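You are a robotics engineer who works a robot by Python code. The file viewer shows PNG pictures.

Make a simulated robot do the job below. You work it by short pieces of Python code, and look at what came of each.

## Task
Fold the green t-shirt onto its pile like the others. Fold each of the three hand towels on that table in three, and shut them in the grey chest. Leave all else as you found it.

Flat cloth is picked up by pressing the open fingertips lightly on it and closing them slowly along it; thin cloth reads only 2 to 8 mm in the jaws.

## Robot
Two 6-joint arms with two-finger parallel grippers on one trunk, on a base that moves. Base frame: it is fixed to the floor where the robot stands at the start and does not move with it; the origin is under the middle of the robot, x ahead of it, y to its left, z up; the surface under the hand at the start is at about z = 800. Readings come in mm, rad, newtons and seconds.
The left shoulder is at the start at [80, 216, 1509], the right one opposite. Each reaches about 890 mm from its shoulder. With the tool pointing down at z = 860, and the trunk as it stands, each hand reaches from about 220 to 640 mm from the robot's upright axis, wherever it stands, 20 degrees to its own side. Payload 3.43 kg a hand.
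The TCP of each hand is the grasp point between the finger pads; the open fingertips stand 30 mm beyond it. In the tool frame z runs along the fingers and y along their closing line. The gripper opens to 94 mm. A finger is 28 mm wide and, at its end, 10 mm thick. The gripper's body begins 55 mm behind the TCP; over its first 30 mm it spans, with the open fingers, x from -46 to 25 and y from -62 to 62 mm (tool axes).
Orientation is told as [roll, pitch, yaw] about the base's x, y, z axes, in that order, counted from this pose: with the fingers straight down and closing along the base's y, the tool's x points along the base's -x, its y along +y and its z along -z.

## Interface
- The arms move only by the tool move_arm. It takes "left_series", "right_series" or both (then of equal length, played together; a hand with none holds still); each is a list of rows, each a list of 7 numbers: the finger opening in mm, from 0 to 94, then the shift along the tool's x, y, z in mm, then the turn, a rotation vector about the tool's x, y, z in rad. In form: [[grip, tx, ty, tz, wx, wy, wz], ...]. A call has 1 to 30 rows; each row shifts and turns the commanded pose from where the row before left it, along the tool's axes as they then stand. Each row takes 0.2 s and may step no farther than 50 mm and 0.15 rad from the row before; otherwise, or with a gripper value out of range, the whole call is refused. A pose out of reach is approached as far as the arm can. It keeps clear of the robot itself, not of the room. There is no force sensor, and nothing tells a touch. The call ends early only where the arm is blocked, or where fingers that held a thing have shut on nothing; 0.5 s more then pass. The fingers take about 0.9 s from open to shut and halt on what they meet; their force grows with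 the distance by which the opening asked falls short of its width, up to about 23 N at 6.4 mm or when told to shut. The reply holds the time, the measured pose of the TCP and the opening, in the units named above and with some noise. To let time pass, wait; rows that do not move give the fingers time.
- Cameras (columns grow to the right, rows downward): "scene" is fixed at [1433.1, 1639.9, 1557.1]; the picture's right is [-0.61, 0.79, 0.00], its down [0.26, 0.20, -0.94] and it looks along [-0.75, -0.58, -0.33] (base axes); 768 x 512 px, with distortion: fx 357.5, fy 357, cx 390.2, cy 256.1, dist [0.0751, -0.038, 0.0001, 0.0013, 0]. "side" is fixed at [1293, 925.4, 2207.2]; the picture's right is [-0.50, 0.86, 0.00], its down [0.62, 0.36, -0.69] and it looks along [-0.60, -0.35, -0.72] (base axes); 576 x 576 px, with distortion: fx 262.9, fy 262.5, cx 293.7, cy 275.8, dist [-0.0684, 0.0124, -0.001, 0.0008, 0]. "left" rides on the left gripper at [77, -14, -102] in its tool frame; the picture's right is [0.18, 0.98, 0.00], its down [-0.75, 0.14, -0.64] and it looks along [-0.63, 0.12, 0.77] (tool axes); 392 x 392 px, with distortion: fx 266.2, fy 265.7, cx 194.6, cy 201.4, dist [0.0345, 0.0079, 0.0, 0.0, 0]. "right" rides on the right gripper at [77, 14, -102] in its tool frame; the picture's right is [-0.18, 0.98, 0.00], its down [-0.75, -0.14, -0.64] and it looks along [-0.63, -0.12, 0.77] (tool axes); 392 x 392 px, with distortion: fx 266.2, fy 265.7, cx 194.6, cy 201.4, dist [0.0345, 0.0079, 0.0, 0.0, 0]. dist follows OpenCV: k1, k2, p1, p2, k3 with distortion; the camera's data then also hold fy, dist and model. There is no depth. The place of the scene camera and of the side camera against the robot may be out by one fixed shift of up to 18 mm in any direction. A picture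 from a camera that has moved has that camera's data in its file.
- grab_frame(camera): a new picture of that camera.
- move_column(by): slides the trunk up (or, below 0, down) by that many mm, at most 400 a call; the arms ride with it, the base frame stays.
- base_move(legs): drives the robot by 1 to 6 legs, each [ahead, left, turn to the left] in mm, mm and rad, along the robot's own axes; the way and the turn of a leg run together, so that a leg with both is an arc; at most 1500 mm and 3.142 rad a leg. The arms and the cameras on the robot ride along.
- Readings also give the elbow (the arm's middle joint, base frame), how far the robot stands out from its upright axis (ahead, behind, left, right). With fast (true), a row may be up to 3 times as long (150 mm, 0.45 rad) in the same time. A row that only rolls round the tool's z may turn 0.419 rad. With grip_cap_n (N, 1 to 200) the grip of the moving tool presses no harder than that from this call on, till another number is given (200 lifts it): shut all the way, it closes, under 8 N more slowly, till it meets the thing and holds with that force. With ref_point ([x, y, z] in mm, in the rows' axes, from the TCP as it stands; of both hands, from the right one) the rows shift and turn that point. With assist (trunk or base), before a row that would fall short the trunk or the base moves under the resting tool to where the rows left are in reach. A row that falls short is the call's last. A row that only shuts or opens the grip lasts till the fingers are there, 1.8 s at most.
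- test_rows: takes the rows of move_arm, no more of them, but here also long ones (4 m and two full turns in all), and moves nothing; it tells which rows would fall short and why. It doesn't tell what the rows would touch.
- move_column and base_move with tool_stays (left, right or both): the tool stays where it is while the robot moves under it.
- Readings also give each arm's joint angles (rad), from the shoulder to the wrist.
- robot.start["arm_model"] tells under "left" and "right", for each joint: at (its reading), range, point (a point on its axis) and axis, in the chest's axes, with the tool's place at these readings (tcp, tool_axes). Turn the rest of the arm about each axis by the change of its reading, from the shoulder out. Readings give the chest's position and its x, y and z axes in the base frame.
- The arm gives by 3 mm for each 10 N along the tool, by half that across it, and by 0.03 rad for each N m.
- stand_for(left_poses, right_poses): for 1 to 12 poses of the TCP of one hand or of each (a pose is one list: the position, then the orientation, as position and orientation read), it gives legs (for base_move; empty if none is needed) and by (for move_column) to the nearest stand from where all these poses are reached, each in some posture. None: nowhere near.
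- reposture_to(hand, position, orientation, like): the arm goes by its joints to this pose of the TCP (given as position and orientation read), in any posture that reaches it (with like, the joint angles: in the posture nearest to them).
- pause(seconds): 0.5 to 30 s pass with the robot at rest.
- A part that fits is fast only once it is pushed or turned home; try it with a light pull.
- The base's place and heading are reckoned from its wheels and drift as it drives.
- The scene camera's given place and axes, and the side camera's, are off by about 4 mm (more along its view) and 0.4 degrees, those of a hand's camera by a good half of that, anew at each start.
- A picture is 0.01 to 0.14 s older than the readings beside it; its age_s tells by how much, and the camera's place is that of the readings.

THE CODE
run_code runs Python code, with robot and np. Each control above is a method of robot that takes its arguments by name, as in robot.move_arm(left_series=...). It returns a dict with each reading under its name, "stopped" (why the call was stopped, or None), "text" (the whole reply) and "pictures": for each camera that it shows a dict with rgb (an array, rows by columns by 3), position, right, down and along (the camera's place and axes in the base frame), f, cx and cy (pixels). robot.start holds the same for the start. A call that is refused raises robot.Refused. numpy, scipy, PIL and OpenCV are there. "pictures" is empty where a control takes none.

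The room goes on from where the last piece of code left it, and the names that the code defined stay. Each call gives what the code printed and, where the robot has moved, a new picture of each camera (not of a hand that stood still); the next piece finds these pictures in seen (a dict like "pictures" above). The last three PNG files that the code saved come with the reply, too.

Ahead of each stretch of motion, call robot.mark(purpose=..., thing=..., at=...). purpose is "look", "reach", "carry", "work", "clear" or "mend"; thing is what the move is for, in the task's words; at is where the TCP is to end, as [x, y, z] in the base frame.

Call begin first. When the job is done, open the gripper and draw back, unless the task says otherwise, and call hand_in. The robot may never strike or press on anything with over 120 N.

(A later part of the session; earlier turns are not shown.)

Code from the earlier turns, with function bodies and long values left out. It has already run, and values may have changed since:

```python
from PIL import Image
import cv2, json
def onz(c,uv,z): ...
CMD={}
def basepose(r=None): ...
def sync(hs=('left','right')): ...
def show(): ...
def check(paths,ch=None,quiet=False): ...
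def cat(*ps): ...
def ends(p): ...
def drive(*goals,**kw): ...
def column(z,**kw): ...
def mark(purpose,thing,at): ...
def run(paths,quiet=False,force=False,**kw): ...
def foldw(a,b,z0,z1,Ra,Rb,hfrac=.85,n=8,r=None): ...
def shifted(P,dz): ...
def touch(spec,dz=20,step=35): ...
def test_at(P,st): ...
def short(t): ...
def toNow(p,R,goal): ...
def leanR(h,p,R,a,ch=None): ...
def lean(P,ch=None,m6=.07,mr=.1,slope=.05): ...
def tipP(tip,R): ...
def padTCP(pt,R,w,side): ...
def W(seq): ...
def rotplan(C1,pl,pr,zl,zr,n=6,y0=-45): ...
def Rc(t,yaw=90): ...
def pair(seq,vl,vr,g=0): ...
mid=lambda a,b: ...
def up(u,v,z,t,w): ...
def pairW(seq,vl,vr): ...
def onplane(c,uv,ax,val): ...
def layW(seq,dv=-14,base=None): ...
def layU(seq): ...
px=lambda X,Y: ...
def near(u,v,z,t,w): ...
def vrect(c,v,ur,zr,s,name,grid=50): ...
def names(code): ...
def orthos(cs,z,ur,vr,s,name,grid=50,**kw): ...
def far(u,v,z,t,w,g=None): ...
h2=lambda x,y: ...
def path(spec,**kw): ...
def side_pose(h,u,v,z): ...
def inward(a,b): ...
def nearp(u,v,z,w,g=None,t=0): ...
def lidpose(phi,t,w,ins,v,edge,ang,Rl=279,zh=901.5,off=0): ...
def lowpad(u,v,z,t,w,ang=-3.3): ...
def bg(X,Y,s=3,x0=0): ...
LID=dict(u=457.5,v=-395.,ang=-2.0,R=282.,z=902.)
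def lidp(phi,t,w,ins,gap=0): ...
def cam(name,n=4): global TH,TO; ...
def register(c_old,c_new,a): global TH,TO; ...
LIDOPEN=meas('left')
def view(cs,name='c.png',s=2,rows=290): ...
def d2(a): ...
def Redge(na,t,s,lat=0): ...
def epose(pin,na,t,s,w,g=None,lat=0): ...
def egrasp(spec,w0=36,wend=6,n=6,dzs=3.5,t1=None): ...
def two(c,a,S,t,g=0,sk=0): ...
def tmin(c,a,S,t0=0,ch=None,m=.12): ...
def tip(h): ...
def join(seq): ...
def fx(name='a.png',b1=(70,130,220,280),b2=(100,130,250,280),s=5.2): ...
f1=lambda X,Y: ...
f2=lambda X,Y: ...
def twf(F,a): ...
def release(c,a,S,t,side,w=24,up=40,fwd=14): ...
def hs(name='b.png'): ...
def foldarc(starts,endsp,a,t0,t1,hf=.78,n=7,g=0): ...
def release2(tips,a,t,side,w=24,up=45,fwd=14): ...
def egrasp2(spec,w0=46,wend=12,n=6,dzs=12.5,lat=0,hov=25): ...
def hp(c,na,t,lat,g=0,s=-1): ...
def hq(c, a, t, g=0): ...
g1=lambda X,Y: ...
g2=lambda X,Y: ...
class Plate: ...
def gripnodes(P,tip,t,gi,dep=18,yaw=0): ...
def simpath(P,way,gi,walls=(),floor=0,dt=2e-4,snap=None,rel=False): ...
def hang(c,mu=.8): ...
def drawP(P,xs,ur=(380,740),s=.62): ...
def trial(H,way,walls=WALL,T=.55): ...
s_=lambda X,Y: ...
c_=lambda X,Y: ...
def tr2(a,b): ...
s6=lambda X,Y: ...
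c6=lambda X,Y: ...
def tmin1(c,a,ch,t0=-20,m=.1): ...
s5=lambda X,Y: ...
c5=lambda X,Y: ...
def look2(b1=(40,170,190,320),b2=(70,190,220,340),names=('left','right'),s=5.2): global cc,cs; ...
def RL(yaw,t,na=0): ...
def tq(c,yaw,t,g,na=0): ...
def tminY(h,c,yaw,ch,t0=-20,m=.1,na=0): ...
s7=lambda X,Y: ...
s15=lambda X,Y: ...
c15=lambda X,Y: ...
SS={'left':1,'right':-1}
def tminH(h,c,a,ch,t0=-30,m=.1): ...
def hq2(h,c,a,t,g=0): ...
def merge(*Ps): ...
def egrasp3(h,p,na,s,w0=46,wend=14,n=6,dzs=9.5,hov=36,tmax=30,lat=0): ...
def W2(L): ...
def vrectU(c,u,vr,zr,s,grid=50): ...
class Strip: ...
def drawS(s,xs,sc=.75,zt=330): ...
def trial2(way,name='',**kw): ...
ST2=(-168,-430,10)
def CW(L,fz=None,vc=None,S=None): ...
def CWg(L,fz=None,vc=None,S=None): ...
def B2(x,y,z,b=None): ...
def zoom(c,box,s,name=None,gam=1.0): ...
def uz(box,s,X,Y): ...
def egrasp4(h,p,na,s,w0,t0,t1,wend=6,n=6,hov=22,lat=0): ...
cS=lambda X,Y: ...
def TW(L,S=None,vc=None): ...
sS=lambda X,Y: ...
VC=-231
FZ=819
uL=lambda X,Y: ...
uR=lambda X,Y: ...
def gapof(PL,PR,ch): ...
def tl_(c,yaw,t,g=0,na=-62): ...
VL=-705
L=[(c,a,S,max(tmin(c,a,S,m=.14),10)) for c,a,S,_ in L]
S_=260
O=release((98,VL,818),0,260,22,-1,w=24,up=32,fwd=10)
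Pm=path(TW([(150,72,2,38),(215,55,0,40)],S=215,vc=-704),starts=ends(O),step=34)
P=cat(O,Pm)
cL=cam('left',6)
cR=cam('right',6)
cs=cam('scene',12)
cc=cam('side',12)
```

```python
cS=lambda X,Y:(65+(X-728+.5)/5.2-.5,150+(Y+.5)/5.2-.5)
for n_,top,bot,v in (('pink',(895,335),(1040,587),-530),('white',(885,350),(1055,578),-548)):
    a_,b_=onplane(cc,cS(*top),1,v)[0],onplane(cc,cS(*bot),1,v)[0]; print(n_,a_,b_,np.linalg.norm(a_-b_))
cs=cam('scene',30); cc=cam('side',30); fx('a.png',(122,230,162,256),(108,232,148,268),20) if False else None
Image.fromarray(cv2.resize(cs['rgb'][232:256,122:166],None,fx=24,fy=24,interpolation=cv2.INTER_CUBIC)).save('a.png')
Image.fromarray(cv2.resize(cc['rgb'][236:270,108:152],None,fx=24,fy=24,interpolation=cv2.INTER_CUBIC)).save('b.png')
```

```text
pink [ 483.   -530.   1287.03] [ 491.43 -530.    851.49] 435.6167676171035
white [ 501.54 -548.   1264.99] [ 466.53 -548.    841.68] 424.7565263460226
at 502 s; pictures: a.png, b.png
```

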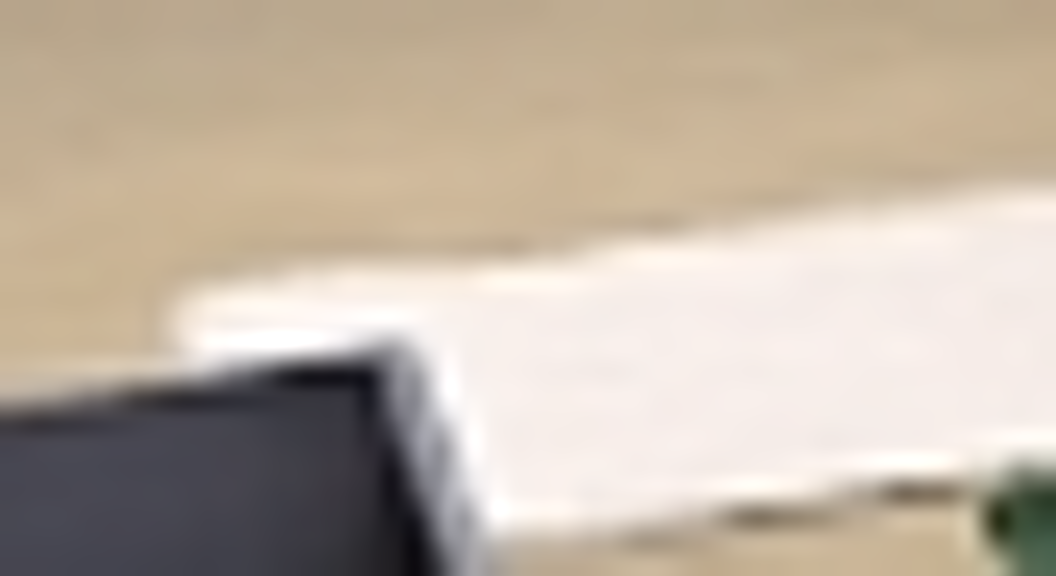

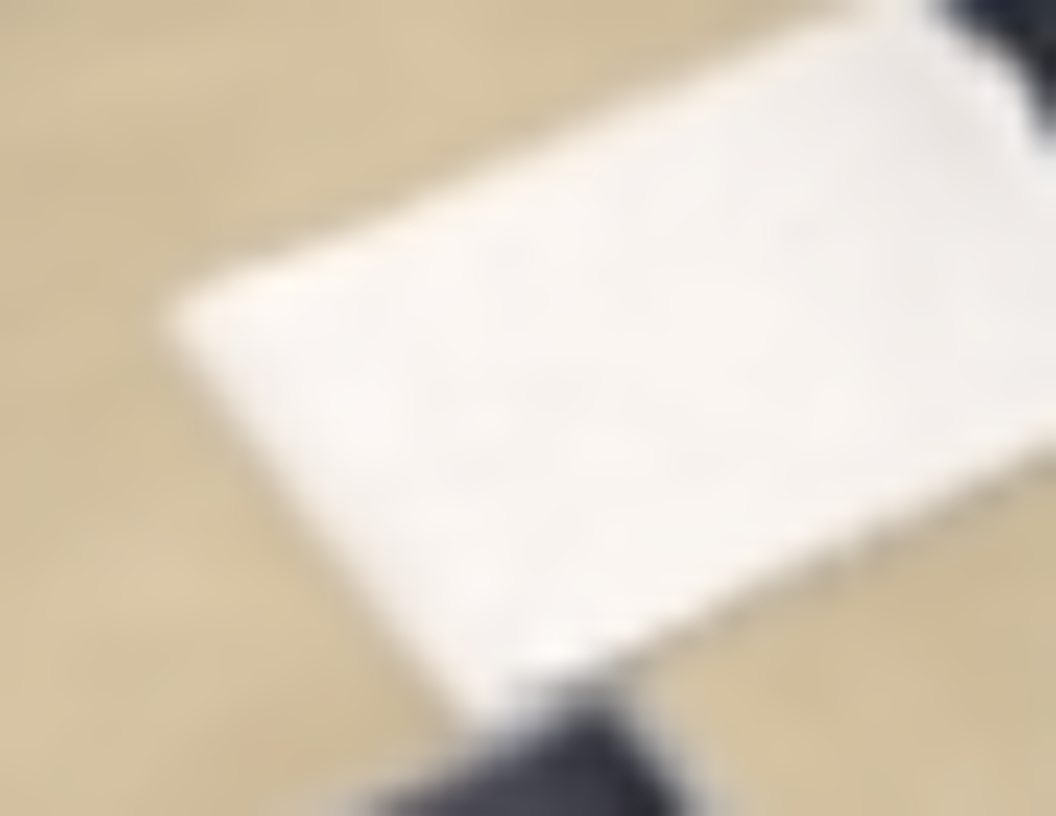

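```python
import inspect
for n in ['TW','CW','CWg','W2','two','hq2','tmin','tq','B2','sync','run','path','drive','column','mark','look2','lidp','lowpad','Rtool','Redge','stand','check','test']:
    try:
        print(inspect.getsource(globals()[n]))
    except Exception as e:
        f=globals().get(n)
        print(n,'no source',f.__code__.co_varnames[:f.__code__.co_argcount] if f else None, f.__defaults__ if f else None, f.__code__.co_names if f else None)
print(VL,S_,VC,FZ,ST2,LID,LIDOPEN)
sync(); show()
```

```text
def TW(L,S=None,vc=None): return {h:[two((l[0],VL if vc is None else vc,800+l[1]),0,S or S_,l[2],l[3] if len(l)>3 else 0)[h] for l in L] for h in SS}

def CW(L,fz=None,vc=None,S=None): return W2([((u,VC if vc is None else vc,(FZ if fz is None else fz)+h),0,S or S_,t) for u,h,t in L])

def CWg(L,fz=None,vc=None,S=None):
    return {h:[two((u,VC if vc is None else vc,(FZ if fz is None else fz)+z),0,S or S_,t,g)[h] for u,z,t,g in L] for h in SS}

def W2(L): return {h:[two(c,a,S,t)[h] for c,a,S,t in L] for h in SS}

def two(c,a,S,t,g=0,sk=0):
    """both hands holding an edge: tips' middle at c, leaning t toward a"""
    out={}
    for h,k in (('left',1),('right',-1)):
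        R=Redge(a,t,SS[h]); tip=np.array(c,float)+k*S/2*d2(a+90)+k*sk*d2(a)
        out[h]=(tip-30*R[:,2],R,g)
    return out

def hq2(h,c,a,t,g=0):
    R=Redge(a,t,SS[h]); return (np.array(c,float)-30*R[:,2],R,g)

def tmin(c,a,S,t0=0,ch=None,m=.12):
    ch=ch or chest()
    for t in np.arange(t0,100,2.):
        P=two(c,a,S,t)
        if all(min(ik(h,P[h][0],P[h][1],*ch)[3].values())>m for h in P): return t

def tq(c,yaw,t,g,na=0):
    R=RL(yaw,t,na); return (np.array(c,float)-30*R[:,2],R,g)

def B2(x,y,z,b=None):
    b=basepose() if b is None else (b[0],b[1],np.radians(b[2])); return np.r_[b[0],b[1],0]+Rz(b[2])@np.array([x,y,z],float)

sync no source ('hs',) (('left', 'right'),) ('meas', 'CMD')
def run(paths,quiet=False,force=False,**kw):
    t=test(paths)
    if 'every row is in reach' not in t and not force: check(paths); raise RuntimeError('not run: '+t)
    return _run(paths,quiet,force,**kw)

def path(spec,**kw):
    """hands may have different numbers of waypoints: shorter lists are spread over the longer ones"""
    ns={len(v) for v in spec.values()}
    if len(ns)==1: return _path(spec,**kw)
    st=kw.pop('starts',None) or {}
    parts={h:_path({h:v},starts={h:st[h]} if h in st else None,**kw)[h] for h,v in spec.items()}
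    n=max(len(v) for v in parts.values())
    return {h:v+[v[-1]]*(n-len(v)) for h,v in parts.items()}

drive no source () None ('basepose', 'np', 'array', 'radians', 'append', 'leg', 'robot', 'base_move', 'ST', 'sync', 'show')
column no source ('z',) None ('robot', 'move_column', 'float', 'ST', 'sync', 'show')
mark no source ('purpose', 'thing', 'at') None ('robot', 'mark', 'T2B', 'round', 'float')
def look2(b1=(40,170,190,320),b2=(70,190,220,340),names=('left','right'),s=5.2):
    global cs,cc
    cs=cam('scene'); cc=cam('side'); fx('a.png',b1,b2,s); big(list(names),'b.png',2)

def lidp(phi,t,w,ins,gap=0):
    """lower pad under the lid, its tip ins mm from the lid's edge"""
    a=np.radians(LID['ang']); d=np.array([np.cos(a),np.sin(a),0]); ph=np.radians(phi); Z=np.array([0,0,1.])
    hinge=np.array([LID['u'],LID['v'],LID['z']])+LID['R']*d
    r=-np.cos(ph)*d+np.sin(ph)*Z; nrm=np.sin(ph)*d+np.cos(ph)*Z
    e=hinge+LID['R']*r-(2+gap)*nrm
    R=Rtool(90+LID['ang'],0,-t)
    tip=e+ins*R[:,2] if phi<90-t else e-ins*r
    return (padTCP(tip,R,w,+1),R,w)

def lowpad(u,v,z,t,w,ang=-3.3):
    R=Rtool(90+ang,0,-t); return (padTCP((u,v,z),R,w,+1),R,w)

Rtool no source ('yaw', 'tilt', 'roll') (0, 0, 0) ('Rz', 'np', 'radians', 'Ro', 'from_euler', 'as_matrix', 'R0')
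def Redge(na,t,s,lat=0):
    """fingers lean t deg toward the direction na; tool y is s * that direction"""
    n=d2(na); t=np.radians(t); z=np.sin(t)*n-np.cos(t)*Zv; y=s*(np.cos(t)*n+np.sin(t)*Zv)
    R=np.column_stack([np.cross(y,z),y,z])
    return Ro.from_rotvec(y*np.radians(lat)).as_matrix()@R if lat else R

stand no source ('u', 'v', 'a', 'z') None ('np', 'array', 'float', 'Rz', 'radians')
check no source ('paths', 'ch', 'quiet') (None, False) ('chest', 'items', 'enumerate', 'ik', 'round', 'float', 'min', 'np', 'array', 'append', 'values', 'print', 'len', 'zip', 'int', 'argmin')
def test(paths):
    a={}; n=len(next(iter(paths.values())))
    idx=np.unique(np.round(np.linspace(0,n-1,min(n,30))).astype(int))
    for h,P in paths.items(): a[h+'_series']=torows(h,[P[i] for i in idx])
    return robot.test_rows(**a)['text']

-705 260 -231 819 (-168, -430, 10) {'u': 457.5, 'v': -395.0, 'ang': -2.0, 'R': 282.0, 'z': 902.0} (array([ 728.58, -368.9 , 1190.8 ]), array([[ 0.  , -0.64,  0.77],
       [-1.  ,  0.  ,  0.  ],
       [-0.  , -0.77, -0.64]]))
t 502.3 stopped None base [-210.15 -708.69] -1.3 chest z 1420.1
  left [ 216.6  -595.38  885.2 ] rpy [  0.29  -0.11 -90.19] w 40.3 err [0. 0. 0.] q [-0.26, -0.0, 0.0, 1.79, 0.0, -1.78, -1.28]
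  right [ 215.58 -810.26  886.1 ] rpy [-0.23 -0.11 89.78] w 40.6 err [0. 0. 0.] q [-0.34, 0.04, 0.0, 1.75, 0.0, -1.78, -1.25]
at 502 s; pictures: none, as the robot has not moved
```

```python
VL=-704; S_=215
cl=cam('left'); cr=cam('right'); cs=cam('scene'); cc=cam('side')
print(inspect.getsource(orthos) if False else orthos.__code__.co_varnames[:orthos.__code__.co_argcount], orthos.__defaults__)
view([cl,cr],'a.png',2)
orthos([cs,cc],803,(0,620),(-950,-480),1.4,'b.png',50)
```

```text
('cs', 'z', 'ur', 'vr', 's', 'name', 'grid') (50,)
at 502 s; pictures: a.png, b.png
```

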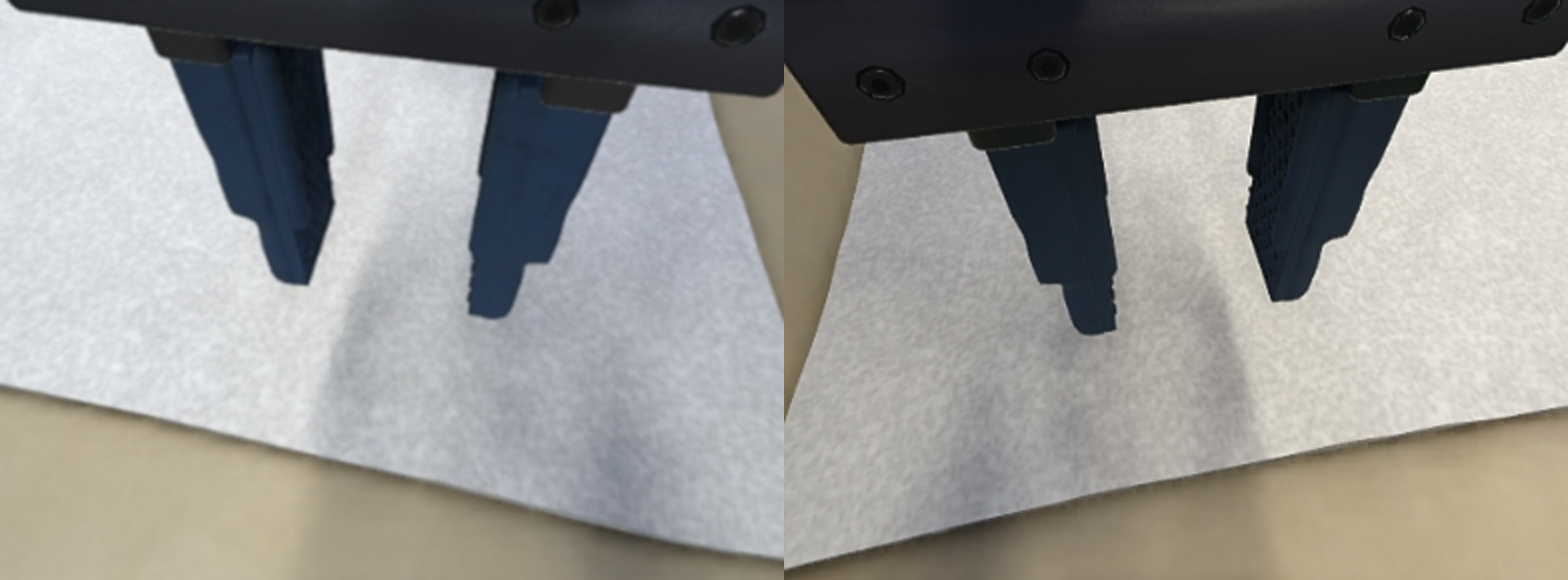

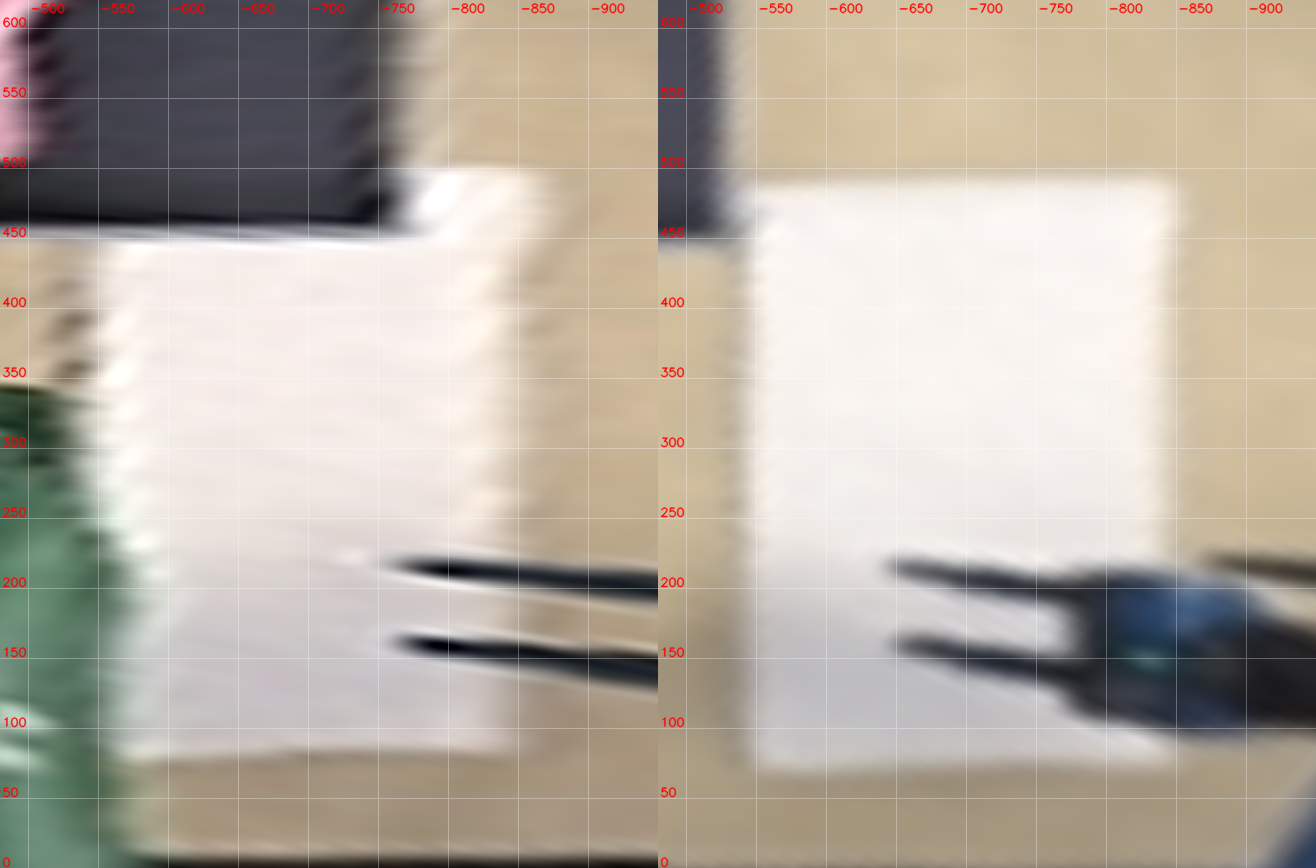

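```python
sync(); u=226
mark('reach','white hand towel',(u,VL,832))
P=path(TW([(u,20,0,40),(u,1.8,0,40)]),step=12); C=TW([(u,1.8,0,g) for g in (34,27,20,13,6,0,0,0)]); run(cat(P,C))
view([cam('left'),cam('right')],'a.png',2)
```

```text
t 508.0 stopped None base [-209.96 -708.63] -1.3 chest z 1420.2
  left [ 226.71 -596.46  833.9 ] rpy [  0.57   0.23 -89.67] w 4.3 err [0.71 0.04 2.1 ] q [-0.26, 0.02, 0.0, 1.6, -0.01, -1.62, -1.28]
  right [ 226.58 -811.16  834.3 ] rpy [-0.4   0.   90.29] w 4.3 err [0.58 0.34 2.5 ] q [-0.33, 0.06, 0.0, 1.56, -0.0, -1.61, -1.27]
at 508 s; pictures: scene, right, left, side, a.png
```

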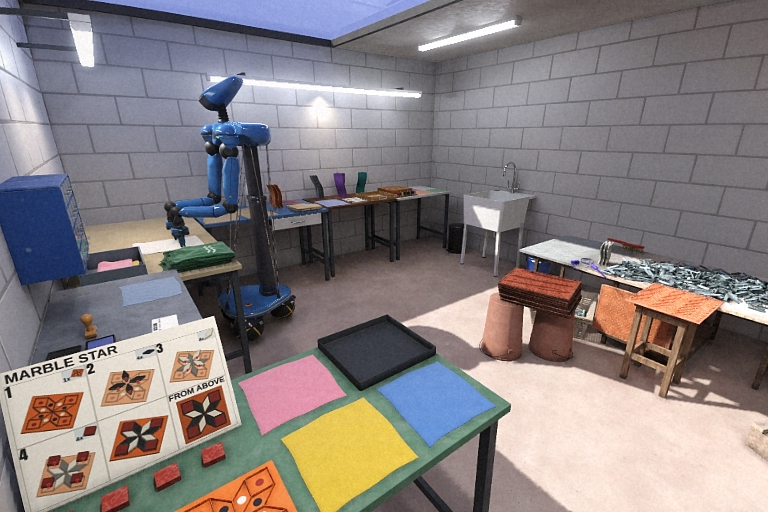

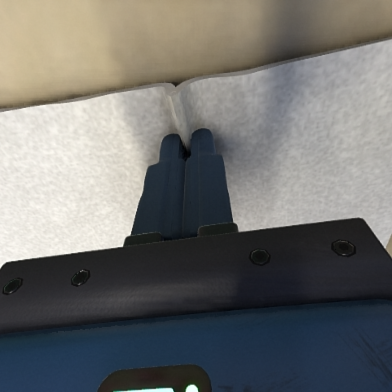

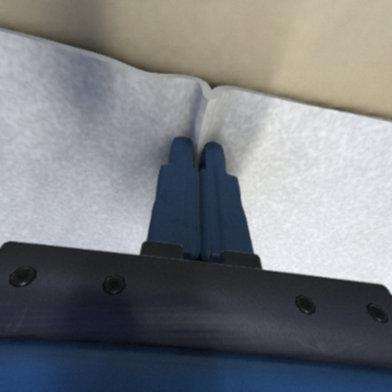

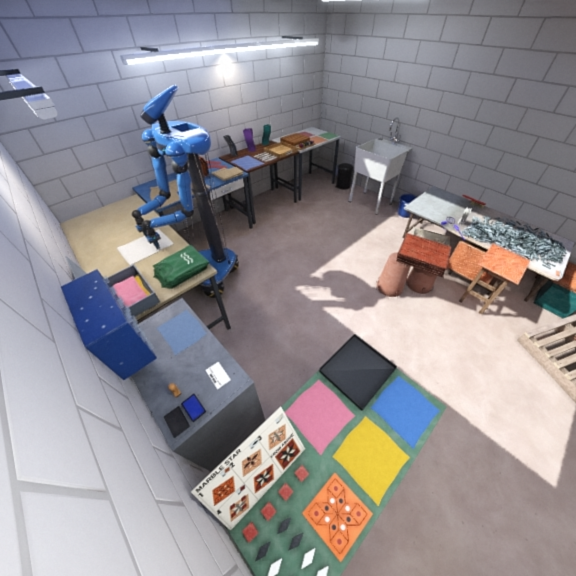

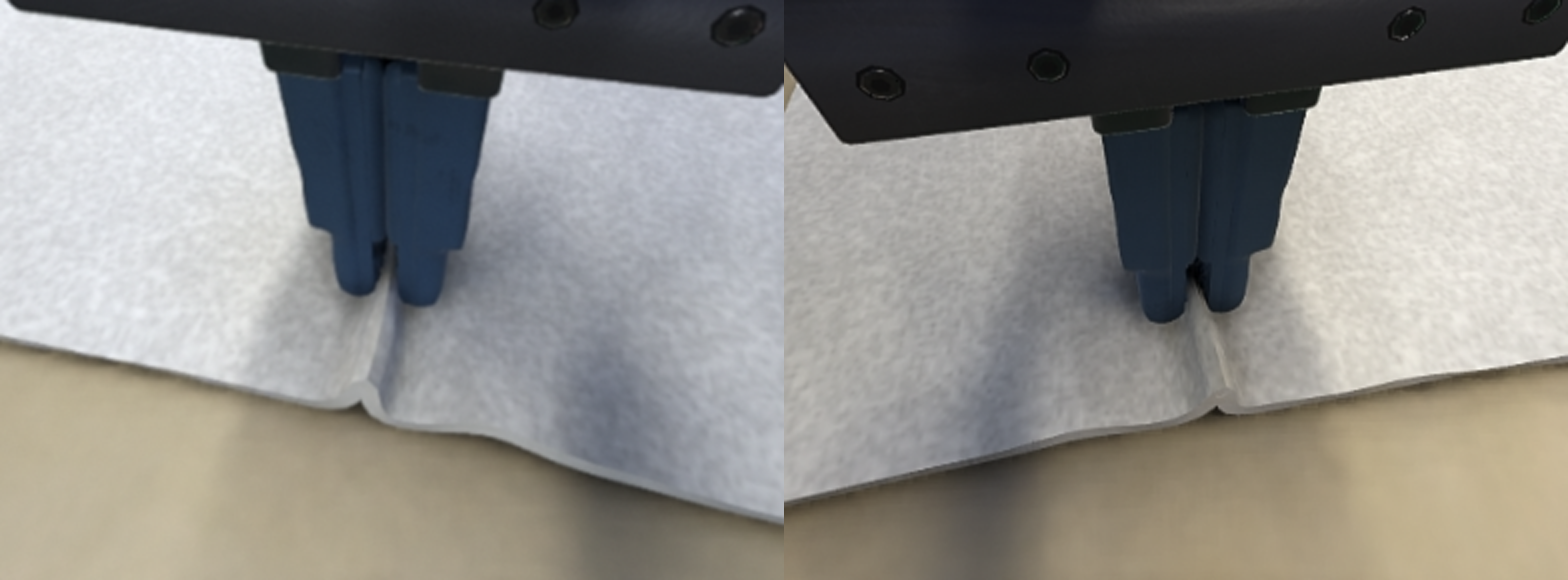

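```python
hdg=np.degrees(basepose()[2]); cA=B2(727,77,1228); print(cA,hdg)
L=[((232,VL,840),0,S_,0),((280,VL,930),0,S_,6),((370,VL+10,1030),-2,S_,None),((455,VL+40,1130),-6,S_,None),(cA,hdg-10,S_,None)]
L=[(c,a,S,t if t is not None else tmin(c,a,S,m=.14)) for c,a,S,t in L]; print([l[3] for l in L])
mark('carry','white hand towel',cA)
run(path(W2(L),step=34,rstep=.12))
look2((90,170,250,330),(80,150,240,310),s=4.8)
```

```text
[ 518.62 -648.42 1228.  ] -1.3221987983433328
[0, 6, np.float64(22.0), np.float64(30.0), np.float64(36.0)]
t 511.9 stopped None base [-210.06 -708.66] -1.3 chest z 1420.0
  left [ 522.96 -540.64 1251.7 ] rpy [  35.87    0.4  -101.19] w 4.3 err [ 0.52 -1.09 -0.57] q [-0.02, 0.83, 0.0, 1.6, 0.08, -1.8, -1.68]
  right [ 481.51 -749.85 1251.3 ] rpy [-36.21  -0.11  78.72] w 4.3 err [ 1.28  0.52 -0.97] q [-0.4, 0.84, 0.0, 1.57, -0.34, -1.84, -1.18]
at 513 s; pictures: scene, right, left, side, a.png, b.png
```

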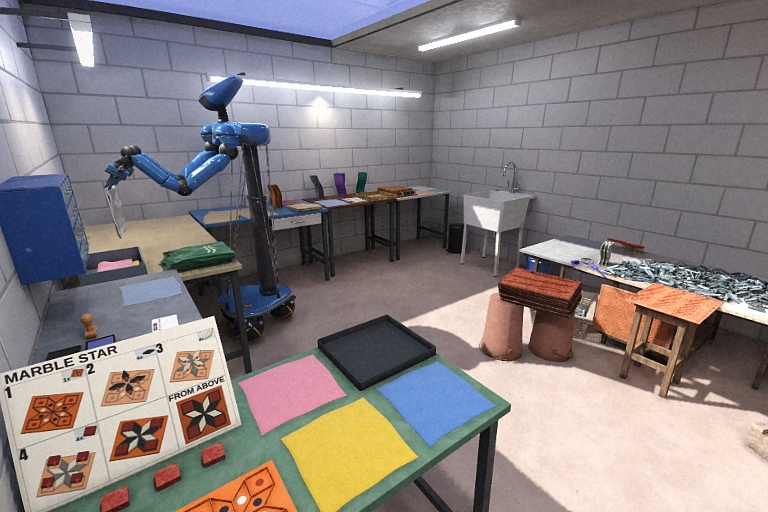

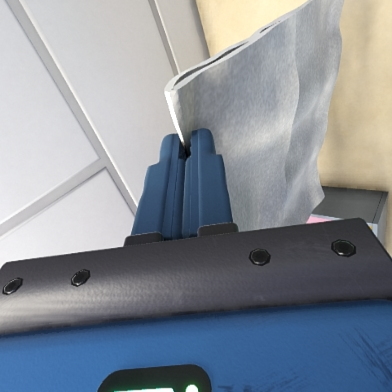

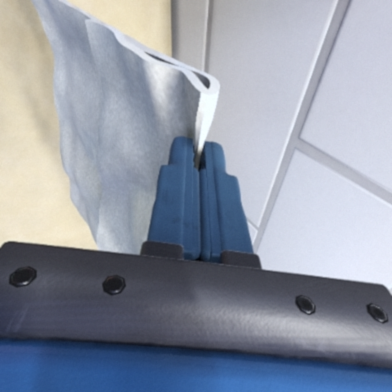

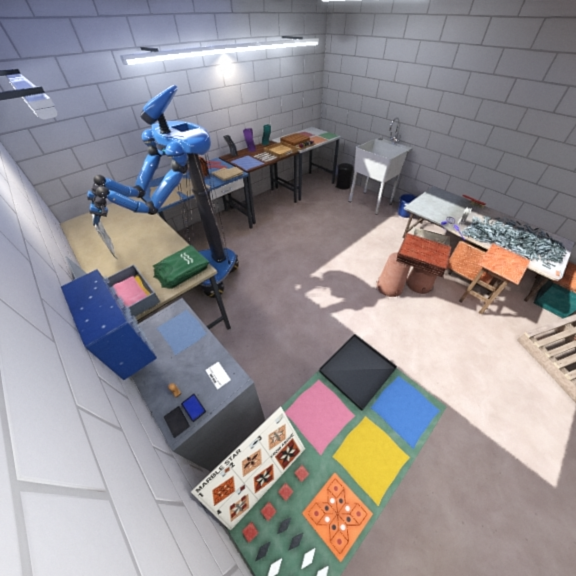

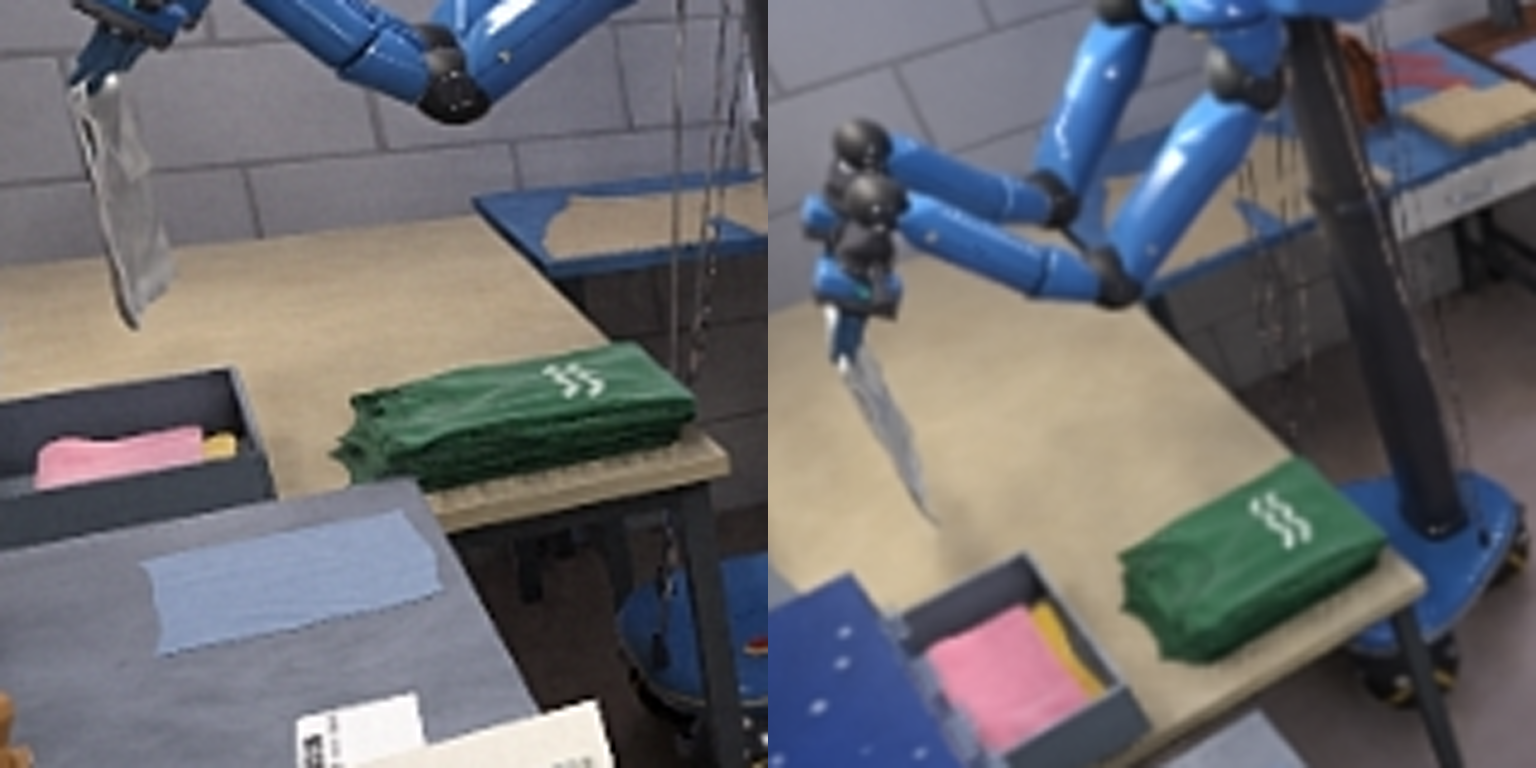

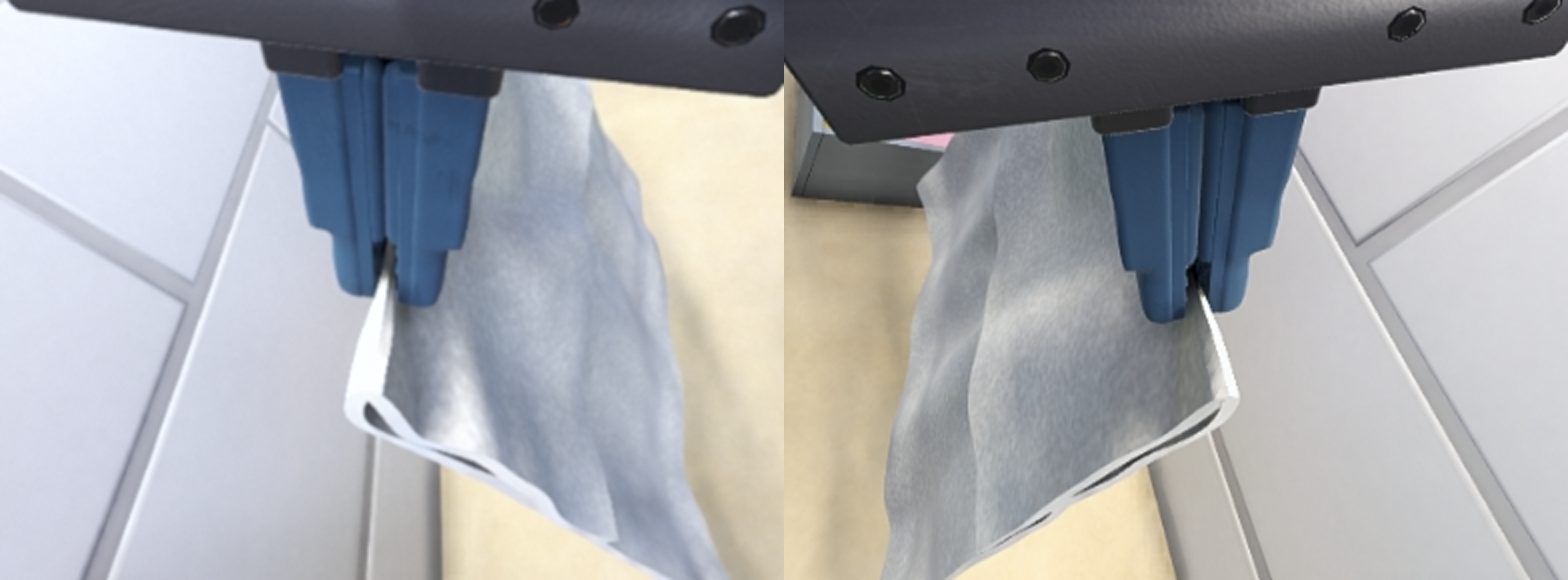

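```python
mark('carry','white hand towel',B2(727,77,1228,ST2))
drive(ST2); sync()
look2((60,160,200,300),(75,195,215,335),s=5.5)
for h in SS: print(h, CMD[h][0]+30*CMD[h][1][:,2])
```

```text
t 515.2 stopped None base [-170.63 -433.23] 10.1 chest z 1420.0
  left [ 511.81 -118.24 1251.  ] rpy [ 35.98   0.4  -89.61] w 4.3 err [0. 0. 0.] q [-0.02, 0.83, 0.0, 1.6, 0.09, -1.8, -1.68]
  right [ 513.73 -331.13 1251.1 ] rpy [-35.92   0.17  90.58] w 4.3 err [0. 0. 0.] q [-0.41, 0.84, 0.0, 1.57, -0.34, -1.85, -1.18]
left [ 529.43 -117.95 1226.72]
right [ 531.33 -331.03 1226.81]
at 516 s; pictures: scene, right, left, side, a.png, b.png
```

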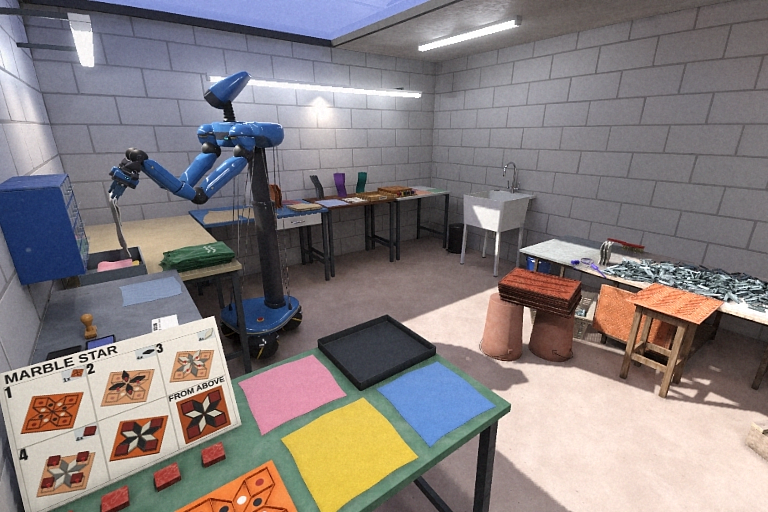

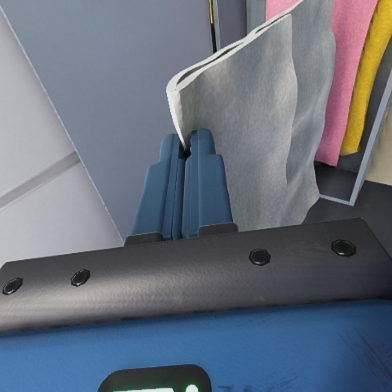

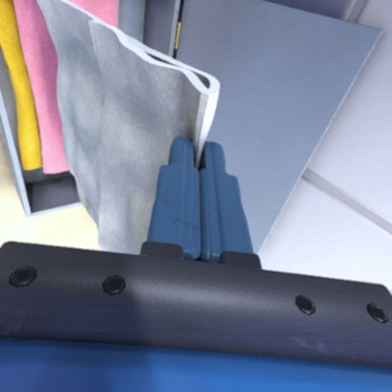

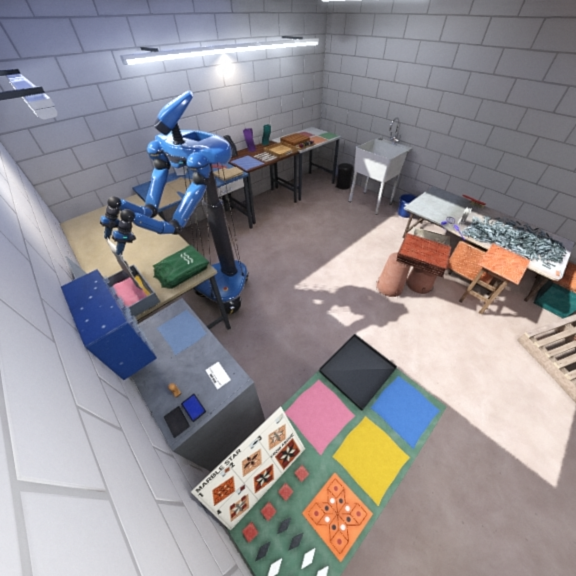

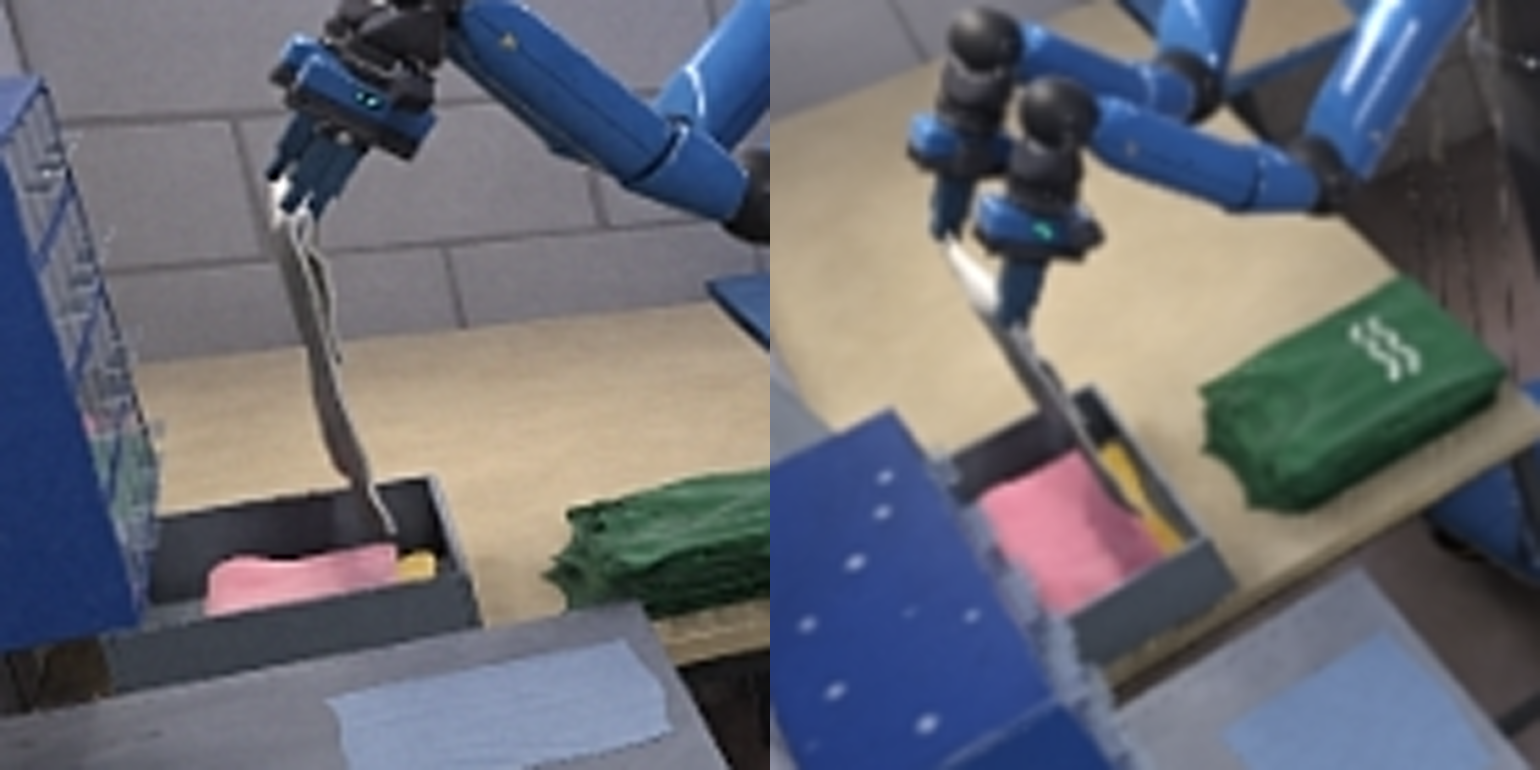

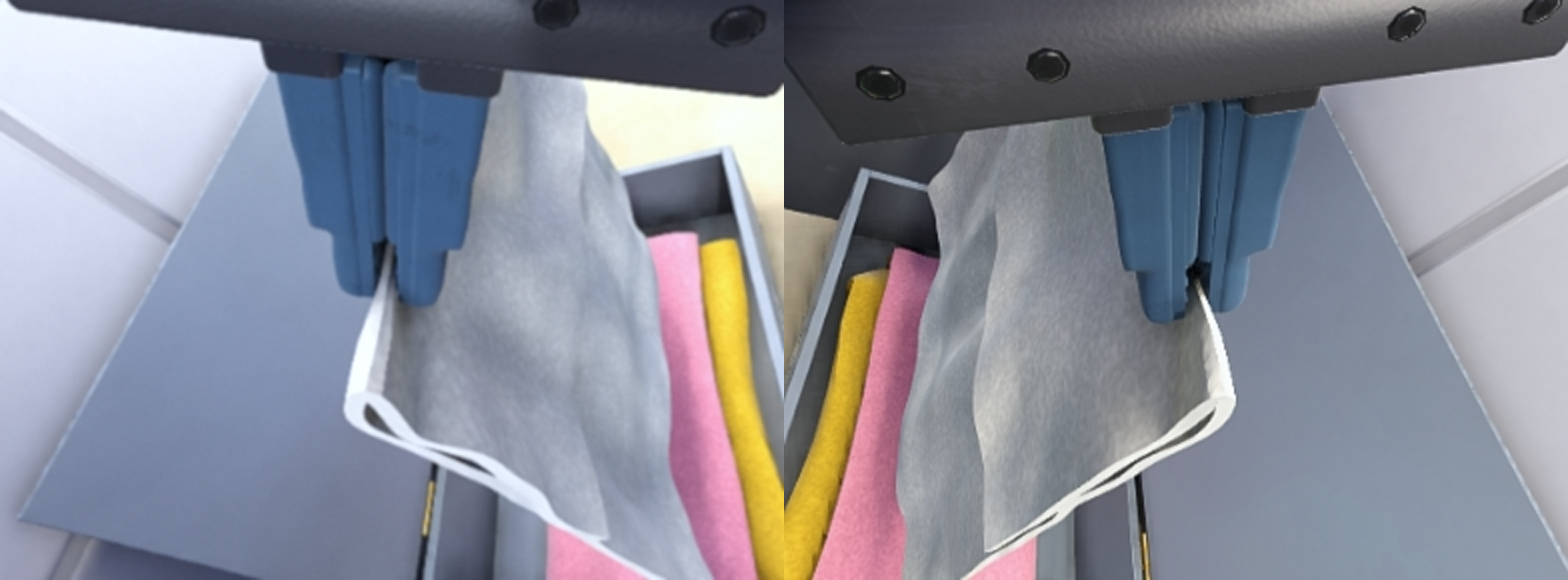

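```python
cl=cam('left'); cr=cam('right'); cs=cam('scene'); cc=cam('side')
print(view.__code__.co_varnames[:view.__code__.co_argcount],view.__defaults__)
print('rim FR',onz(cl,bg(730,147,2,0),900),'inner',onz(cl,bg(723,154,2,0),900),' rim FL',onz(cr,bg(862,168,2,784),900),onz(cr,bg(868,176,2,784),900))
print('flap L',onplane(cl,bg(608,541,2,0),0,533),'flap R',onplane(cr,bg(985,551,2,784),0,535))
print('top L',onplane(cl,bg(350,405,2,0),0,535),'top R',onplane(cr,bg(1232,403,2,784),0,537))
print('bottom far R seen by L',onplane(cl,bg(625,180,2,0),0,540),'bottom L seen by R',onplane(cr,bg(929,186,2,784),0,540))
print('lid corner L',onplane(cl,bg(20,519,2,0),2,1178))
for z in (835,840): print('pink near', onz(cl,bg(697,235,2,0),z), onz(cr,bg(893,250,2,784),z),onz(cl,bg(750,570,2,0),z), onz(cr,bg(818,570,2,784),z),'far',onz(cl,bg(548,540,2,0),z),onz(cr,bg(1036,550,2,784),z))
from PIL import Image
im=np.hstack([cl['rgb'],cr['rgb']]); Image.fromarray(im).resize((1568,784),Image.BICUBIC).save('b.png')
vrect([cs,cc],-75,(420,760),(790,1260),2,'a.png',20)
```

```text
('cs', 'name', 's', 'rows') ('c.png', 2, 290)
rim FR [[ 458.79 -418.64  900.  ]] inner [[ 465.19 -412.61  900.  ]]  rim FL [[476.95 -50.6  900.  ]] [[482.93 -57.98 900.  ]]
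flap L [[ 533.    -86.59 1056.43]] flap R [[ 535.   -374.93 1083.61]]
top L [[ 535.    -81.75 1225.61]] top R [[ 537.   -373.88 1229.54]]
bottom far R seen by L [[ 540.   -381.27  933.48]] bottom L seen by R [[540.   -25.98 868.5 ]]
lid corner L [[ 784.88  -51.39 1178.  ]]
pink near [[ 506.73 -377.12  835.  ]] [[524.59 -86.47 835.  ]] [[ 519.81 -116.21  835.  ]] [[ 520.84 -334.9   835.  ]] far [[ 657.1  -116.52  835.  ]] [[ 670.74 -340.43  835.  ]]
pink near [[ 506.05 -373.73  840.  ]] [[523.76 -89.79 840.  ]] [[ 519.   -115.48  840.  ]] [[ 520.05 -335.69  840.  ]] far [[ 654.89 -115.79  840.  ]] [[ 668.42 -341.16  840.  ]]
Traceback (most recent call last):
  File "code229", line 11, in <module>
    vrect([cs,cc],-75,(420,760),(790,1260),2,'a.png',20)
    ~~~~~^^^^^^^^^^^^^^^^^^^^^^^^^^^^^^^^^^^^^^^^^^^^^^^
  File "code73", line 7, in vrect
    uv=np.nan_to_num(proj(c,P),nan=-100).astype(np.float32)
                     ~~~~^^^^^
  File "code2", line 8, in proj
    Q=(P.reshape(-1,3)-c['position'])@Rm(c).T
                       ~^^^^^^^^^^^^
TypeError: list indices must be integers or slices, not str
at 517 s; pictures: b.png
```

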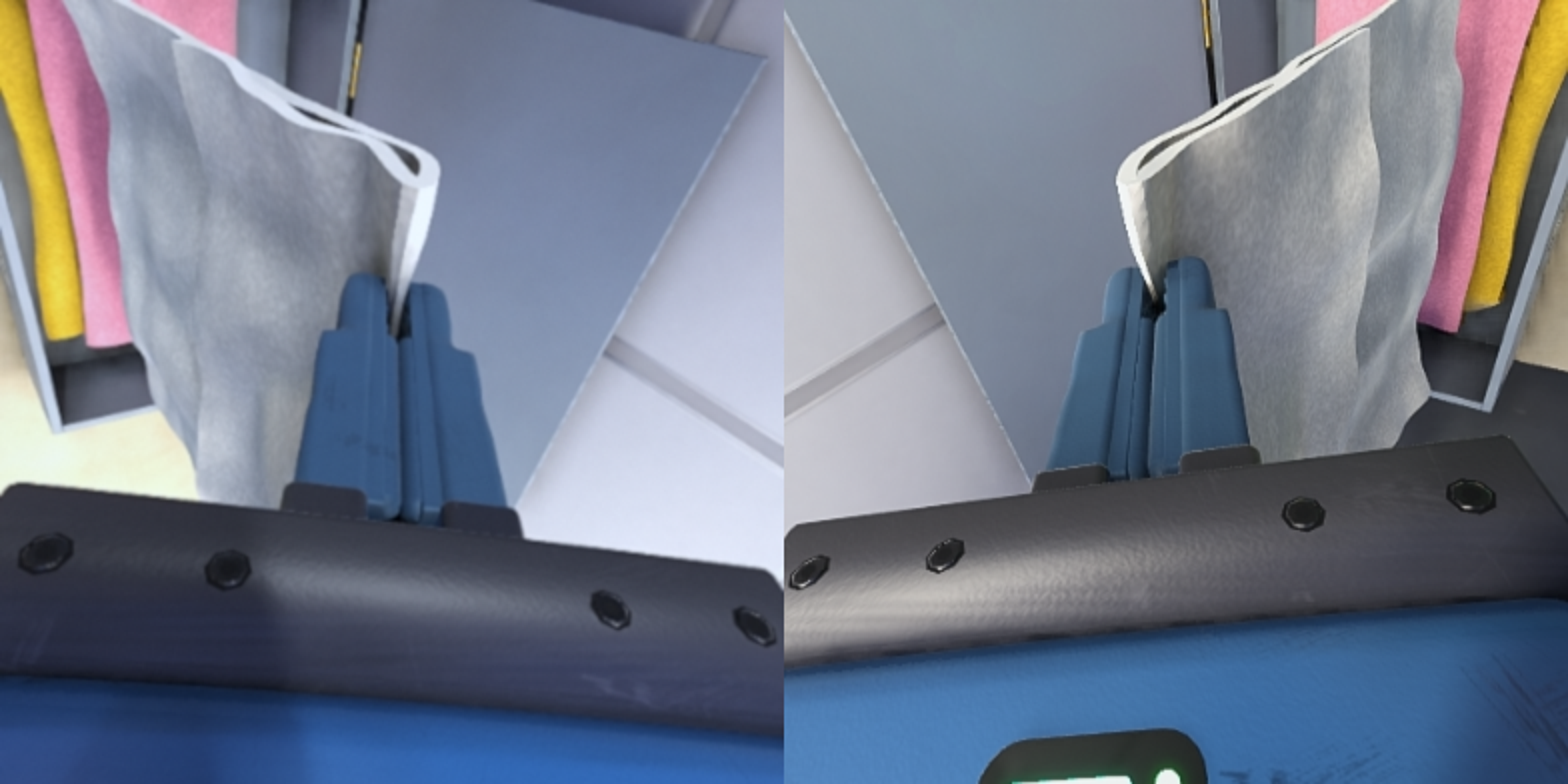

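```python
for v in (-76,-82): print('flap L',onplane(cl,bg(608,541,2,0),1,v),'bottom L seen by R',onplane(cr,bg(917,186,2,784),1,v),onplane(cr,bg(922,180,2,784),1,v))
for v in (-370,-376): print('flap R',onplane(cr,bg(985,551,2,784),1,v),'bottom R seen by L',onplane(cl,bg(625,180,2,0),1,v),onplane(cl,bg(636,182,2,0),1,v))
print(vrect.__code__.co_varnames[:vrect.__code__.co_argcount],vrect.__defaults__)
vrect(cs,-62,(420,700),(790,1260),2,'a.png',20)
```

```text
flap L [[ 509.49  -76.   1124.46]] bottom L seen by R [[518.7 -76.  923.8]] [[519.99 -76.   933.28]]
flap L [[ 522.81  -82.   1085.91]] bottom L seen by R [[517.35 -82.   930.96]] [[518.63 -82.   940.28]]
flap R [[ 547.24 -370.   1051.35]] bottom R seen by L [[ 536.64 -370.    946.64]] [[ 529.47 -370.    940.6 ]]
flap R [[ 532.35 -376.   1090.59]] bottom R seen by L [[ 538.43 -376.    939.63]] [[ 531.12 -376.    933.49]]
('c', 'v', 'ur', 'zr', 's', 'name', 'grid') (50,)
at 517 s; pictures: a.png
```

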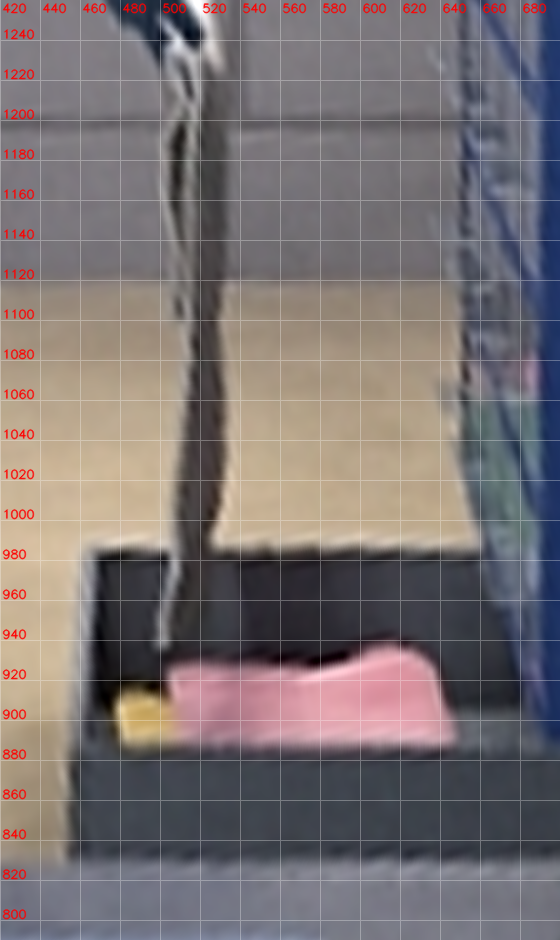

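```python
VC=-229; FZ=835
mark('work','white hand towel',(630,VC,FZ+182))
column(1330); sync()
run(path(CW([(521,298,36),(524,283,34),(571,236,30),(637,173,35),(649,159,37)]),step=22))
look2((60,180,180,300),(75,215,195,335),s=6.4)
```

```text
t 519.0 stopped None base [-170.6  -433.64] 10.1 chest z 1329.9
  left [ 512.35 -120.58 1161.7 ] rpy [ 35.98   0.52 -89.67] w 4.3 err [0. 0. 0.] q [-0.02, 0.83, 0.0, 1.6, 0.08, -1.8, -1.68]
  right [ 514.08 -332.91 1162.1 ] rpy [-35.98   0.11  90.58] w 4.3 err [0. 0. 0.] q [-0.41, 0.84, 0.0, 1.56, -0.34, -1.85, -1.18]
t 522.3 stopped None base [-170.6  -433.64] 10.1 chest z 1329.9
  left [ 630.94 -120.53 1018.1 ] rpy [ 36.73   0.   -89.79] w 4.3 err [-0.    0.97  0.14] q [-0.05, 1.0, 0.0, 0.75, 0.09, -1.11, -1.71]
  right [ 630.29 -336.87 1016.8 ] rpy [-36.61   0.11  89.89] w 4.3 err [-0.66 -0.37 -1.16] q [-0.3, 0.94, 0.0, 0.85, -0.3, -1.23, -1.07]
at 523 s; pictures: scene, right, left, side, a.png, b.png
```

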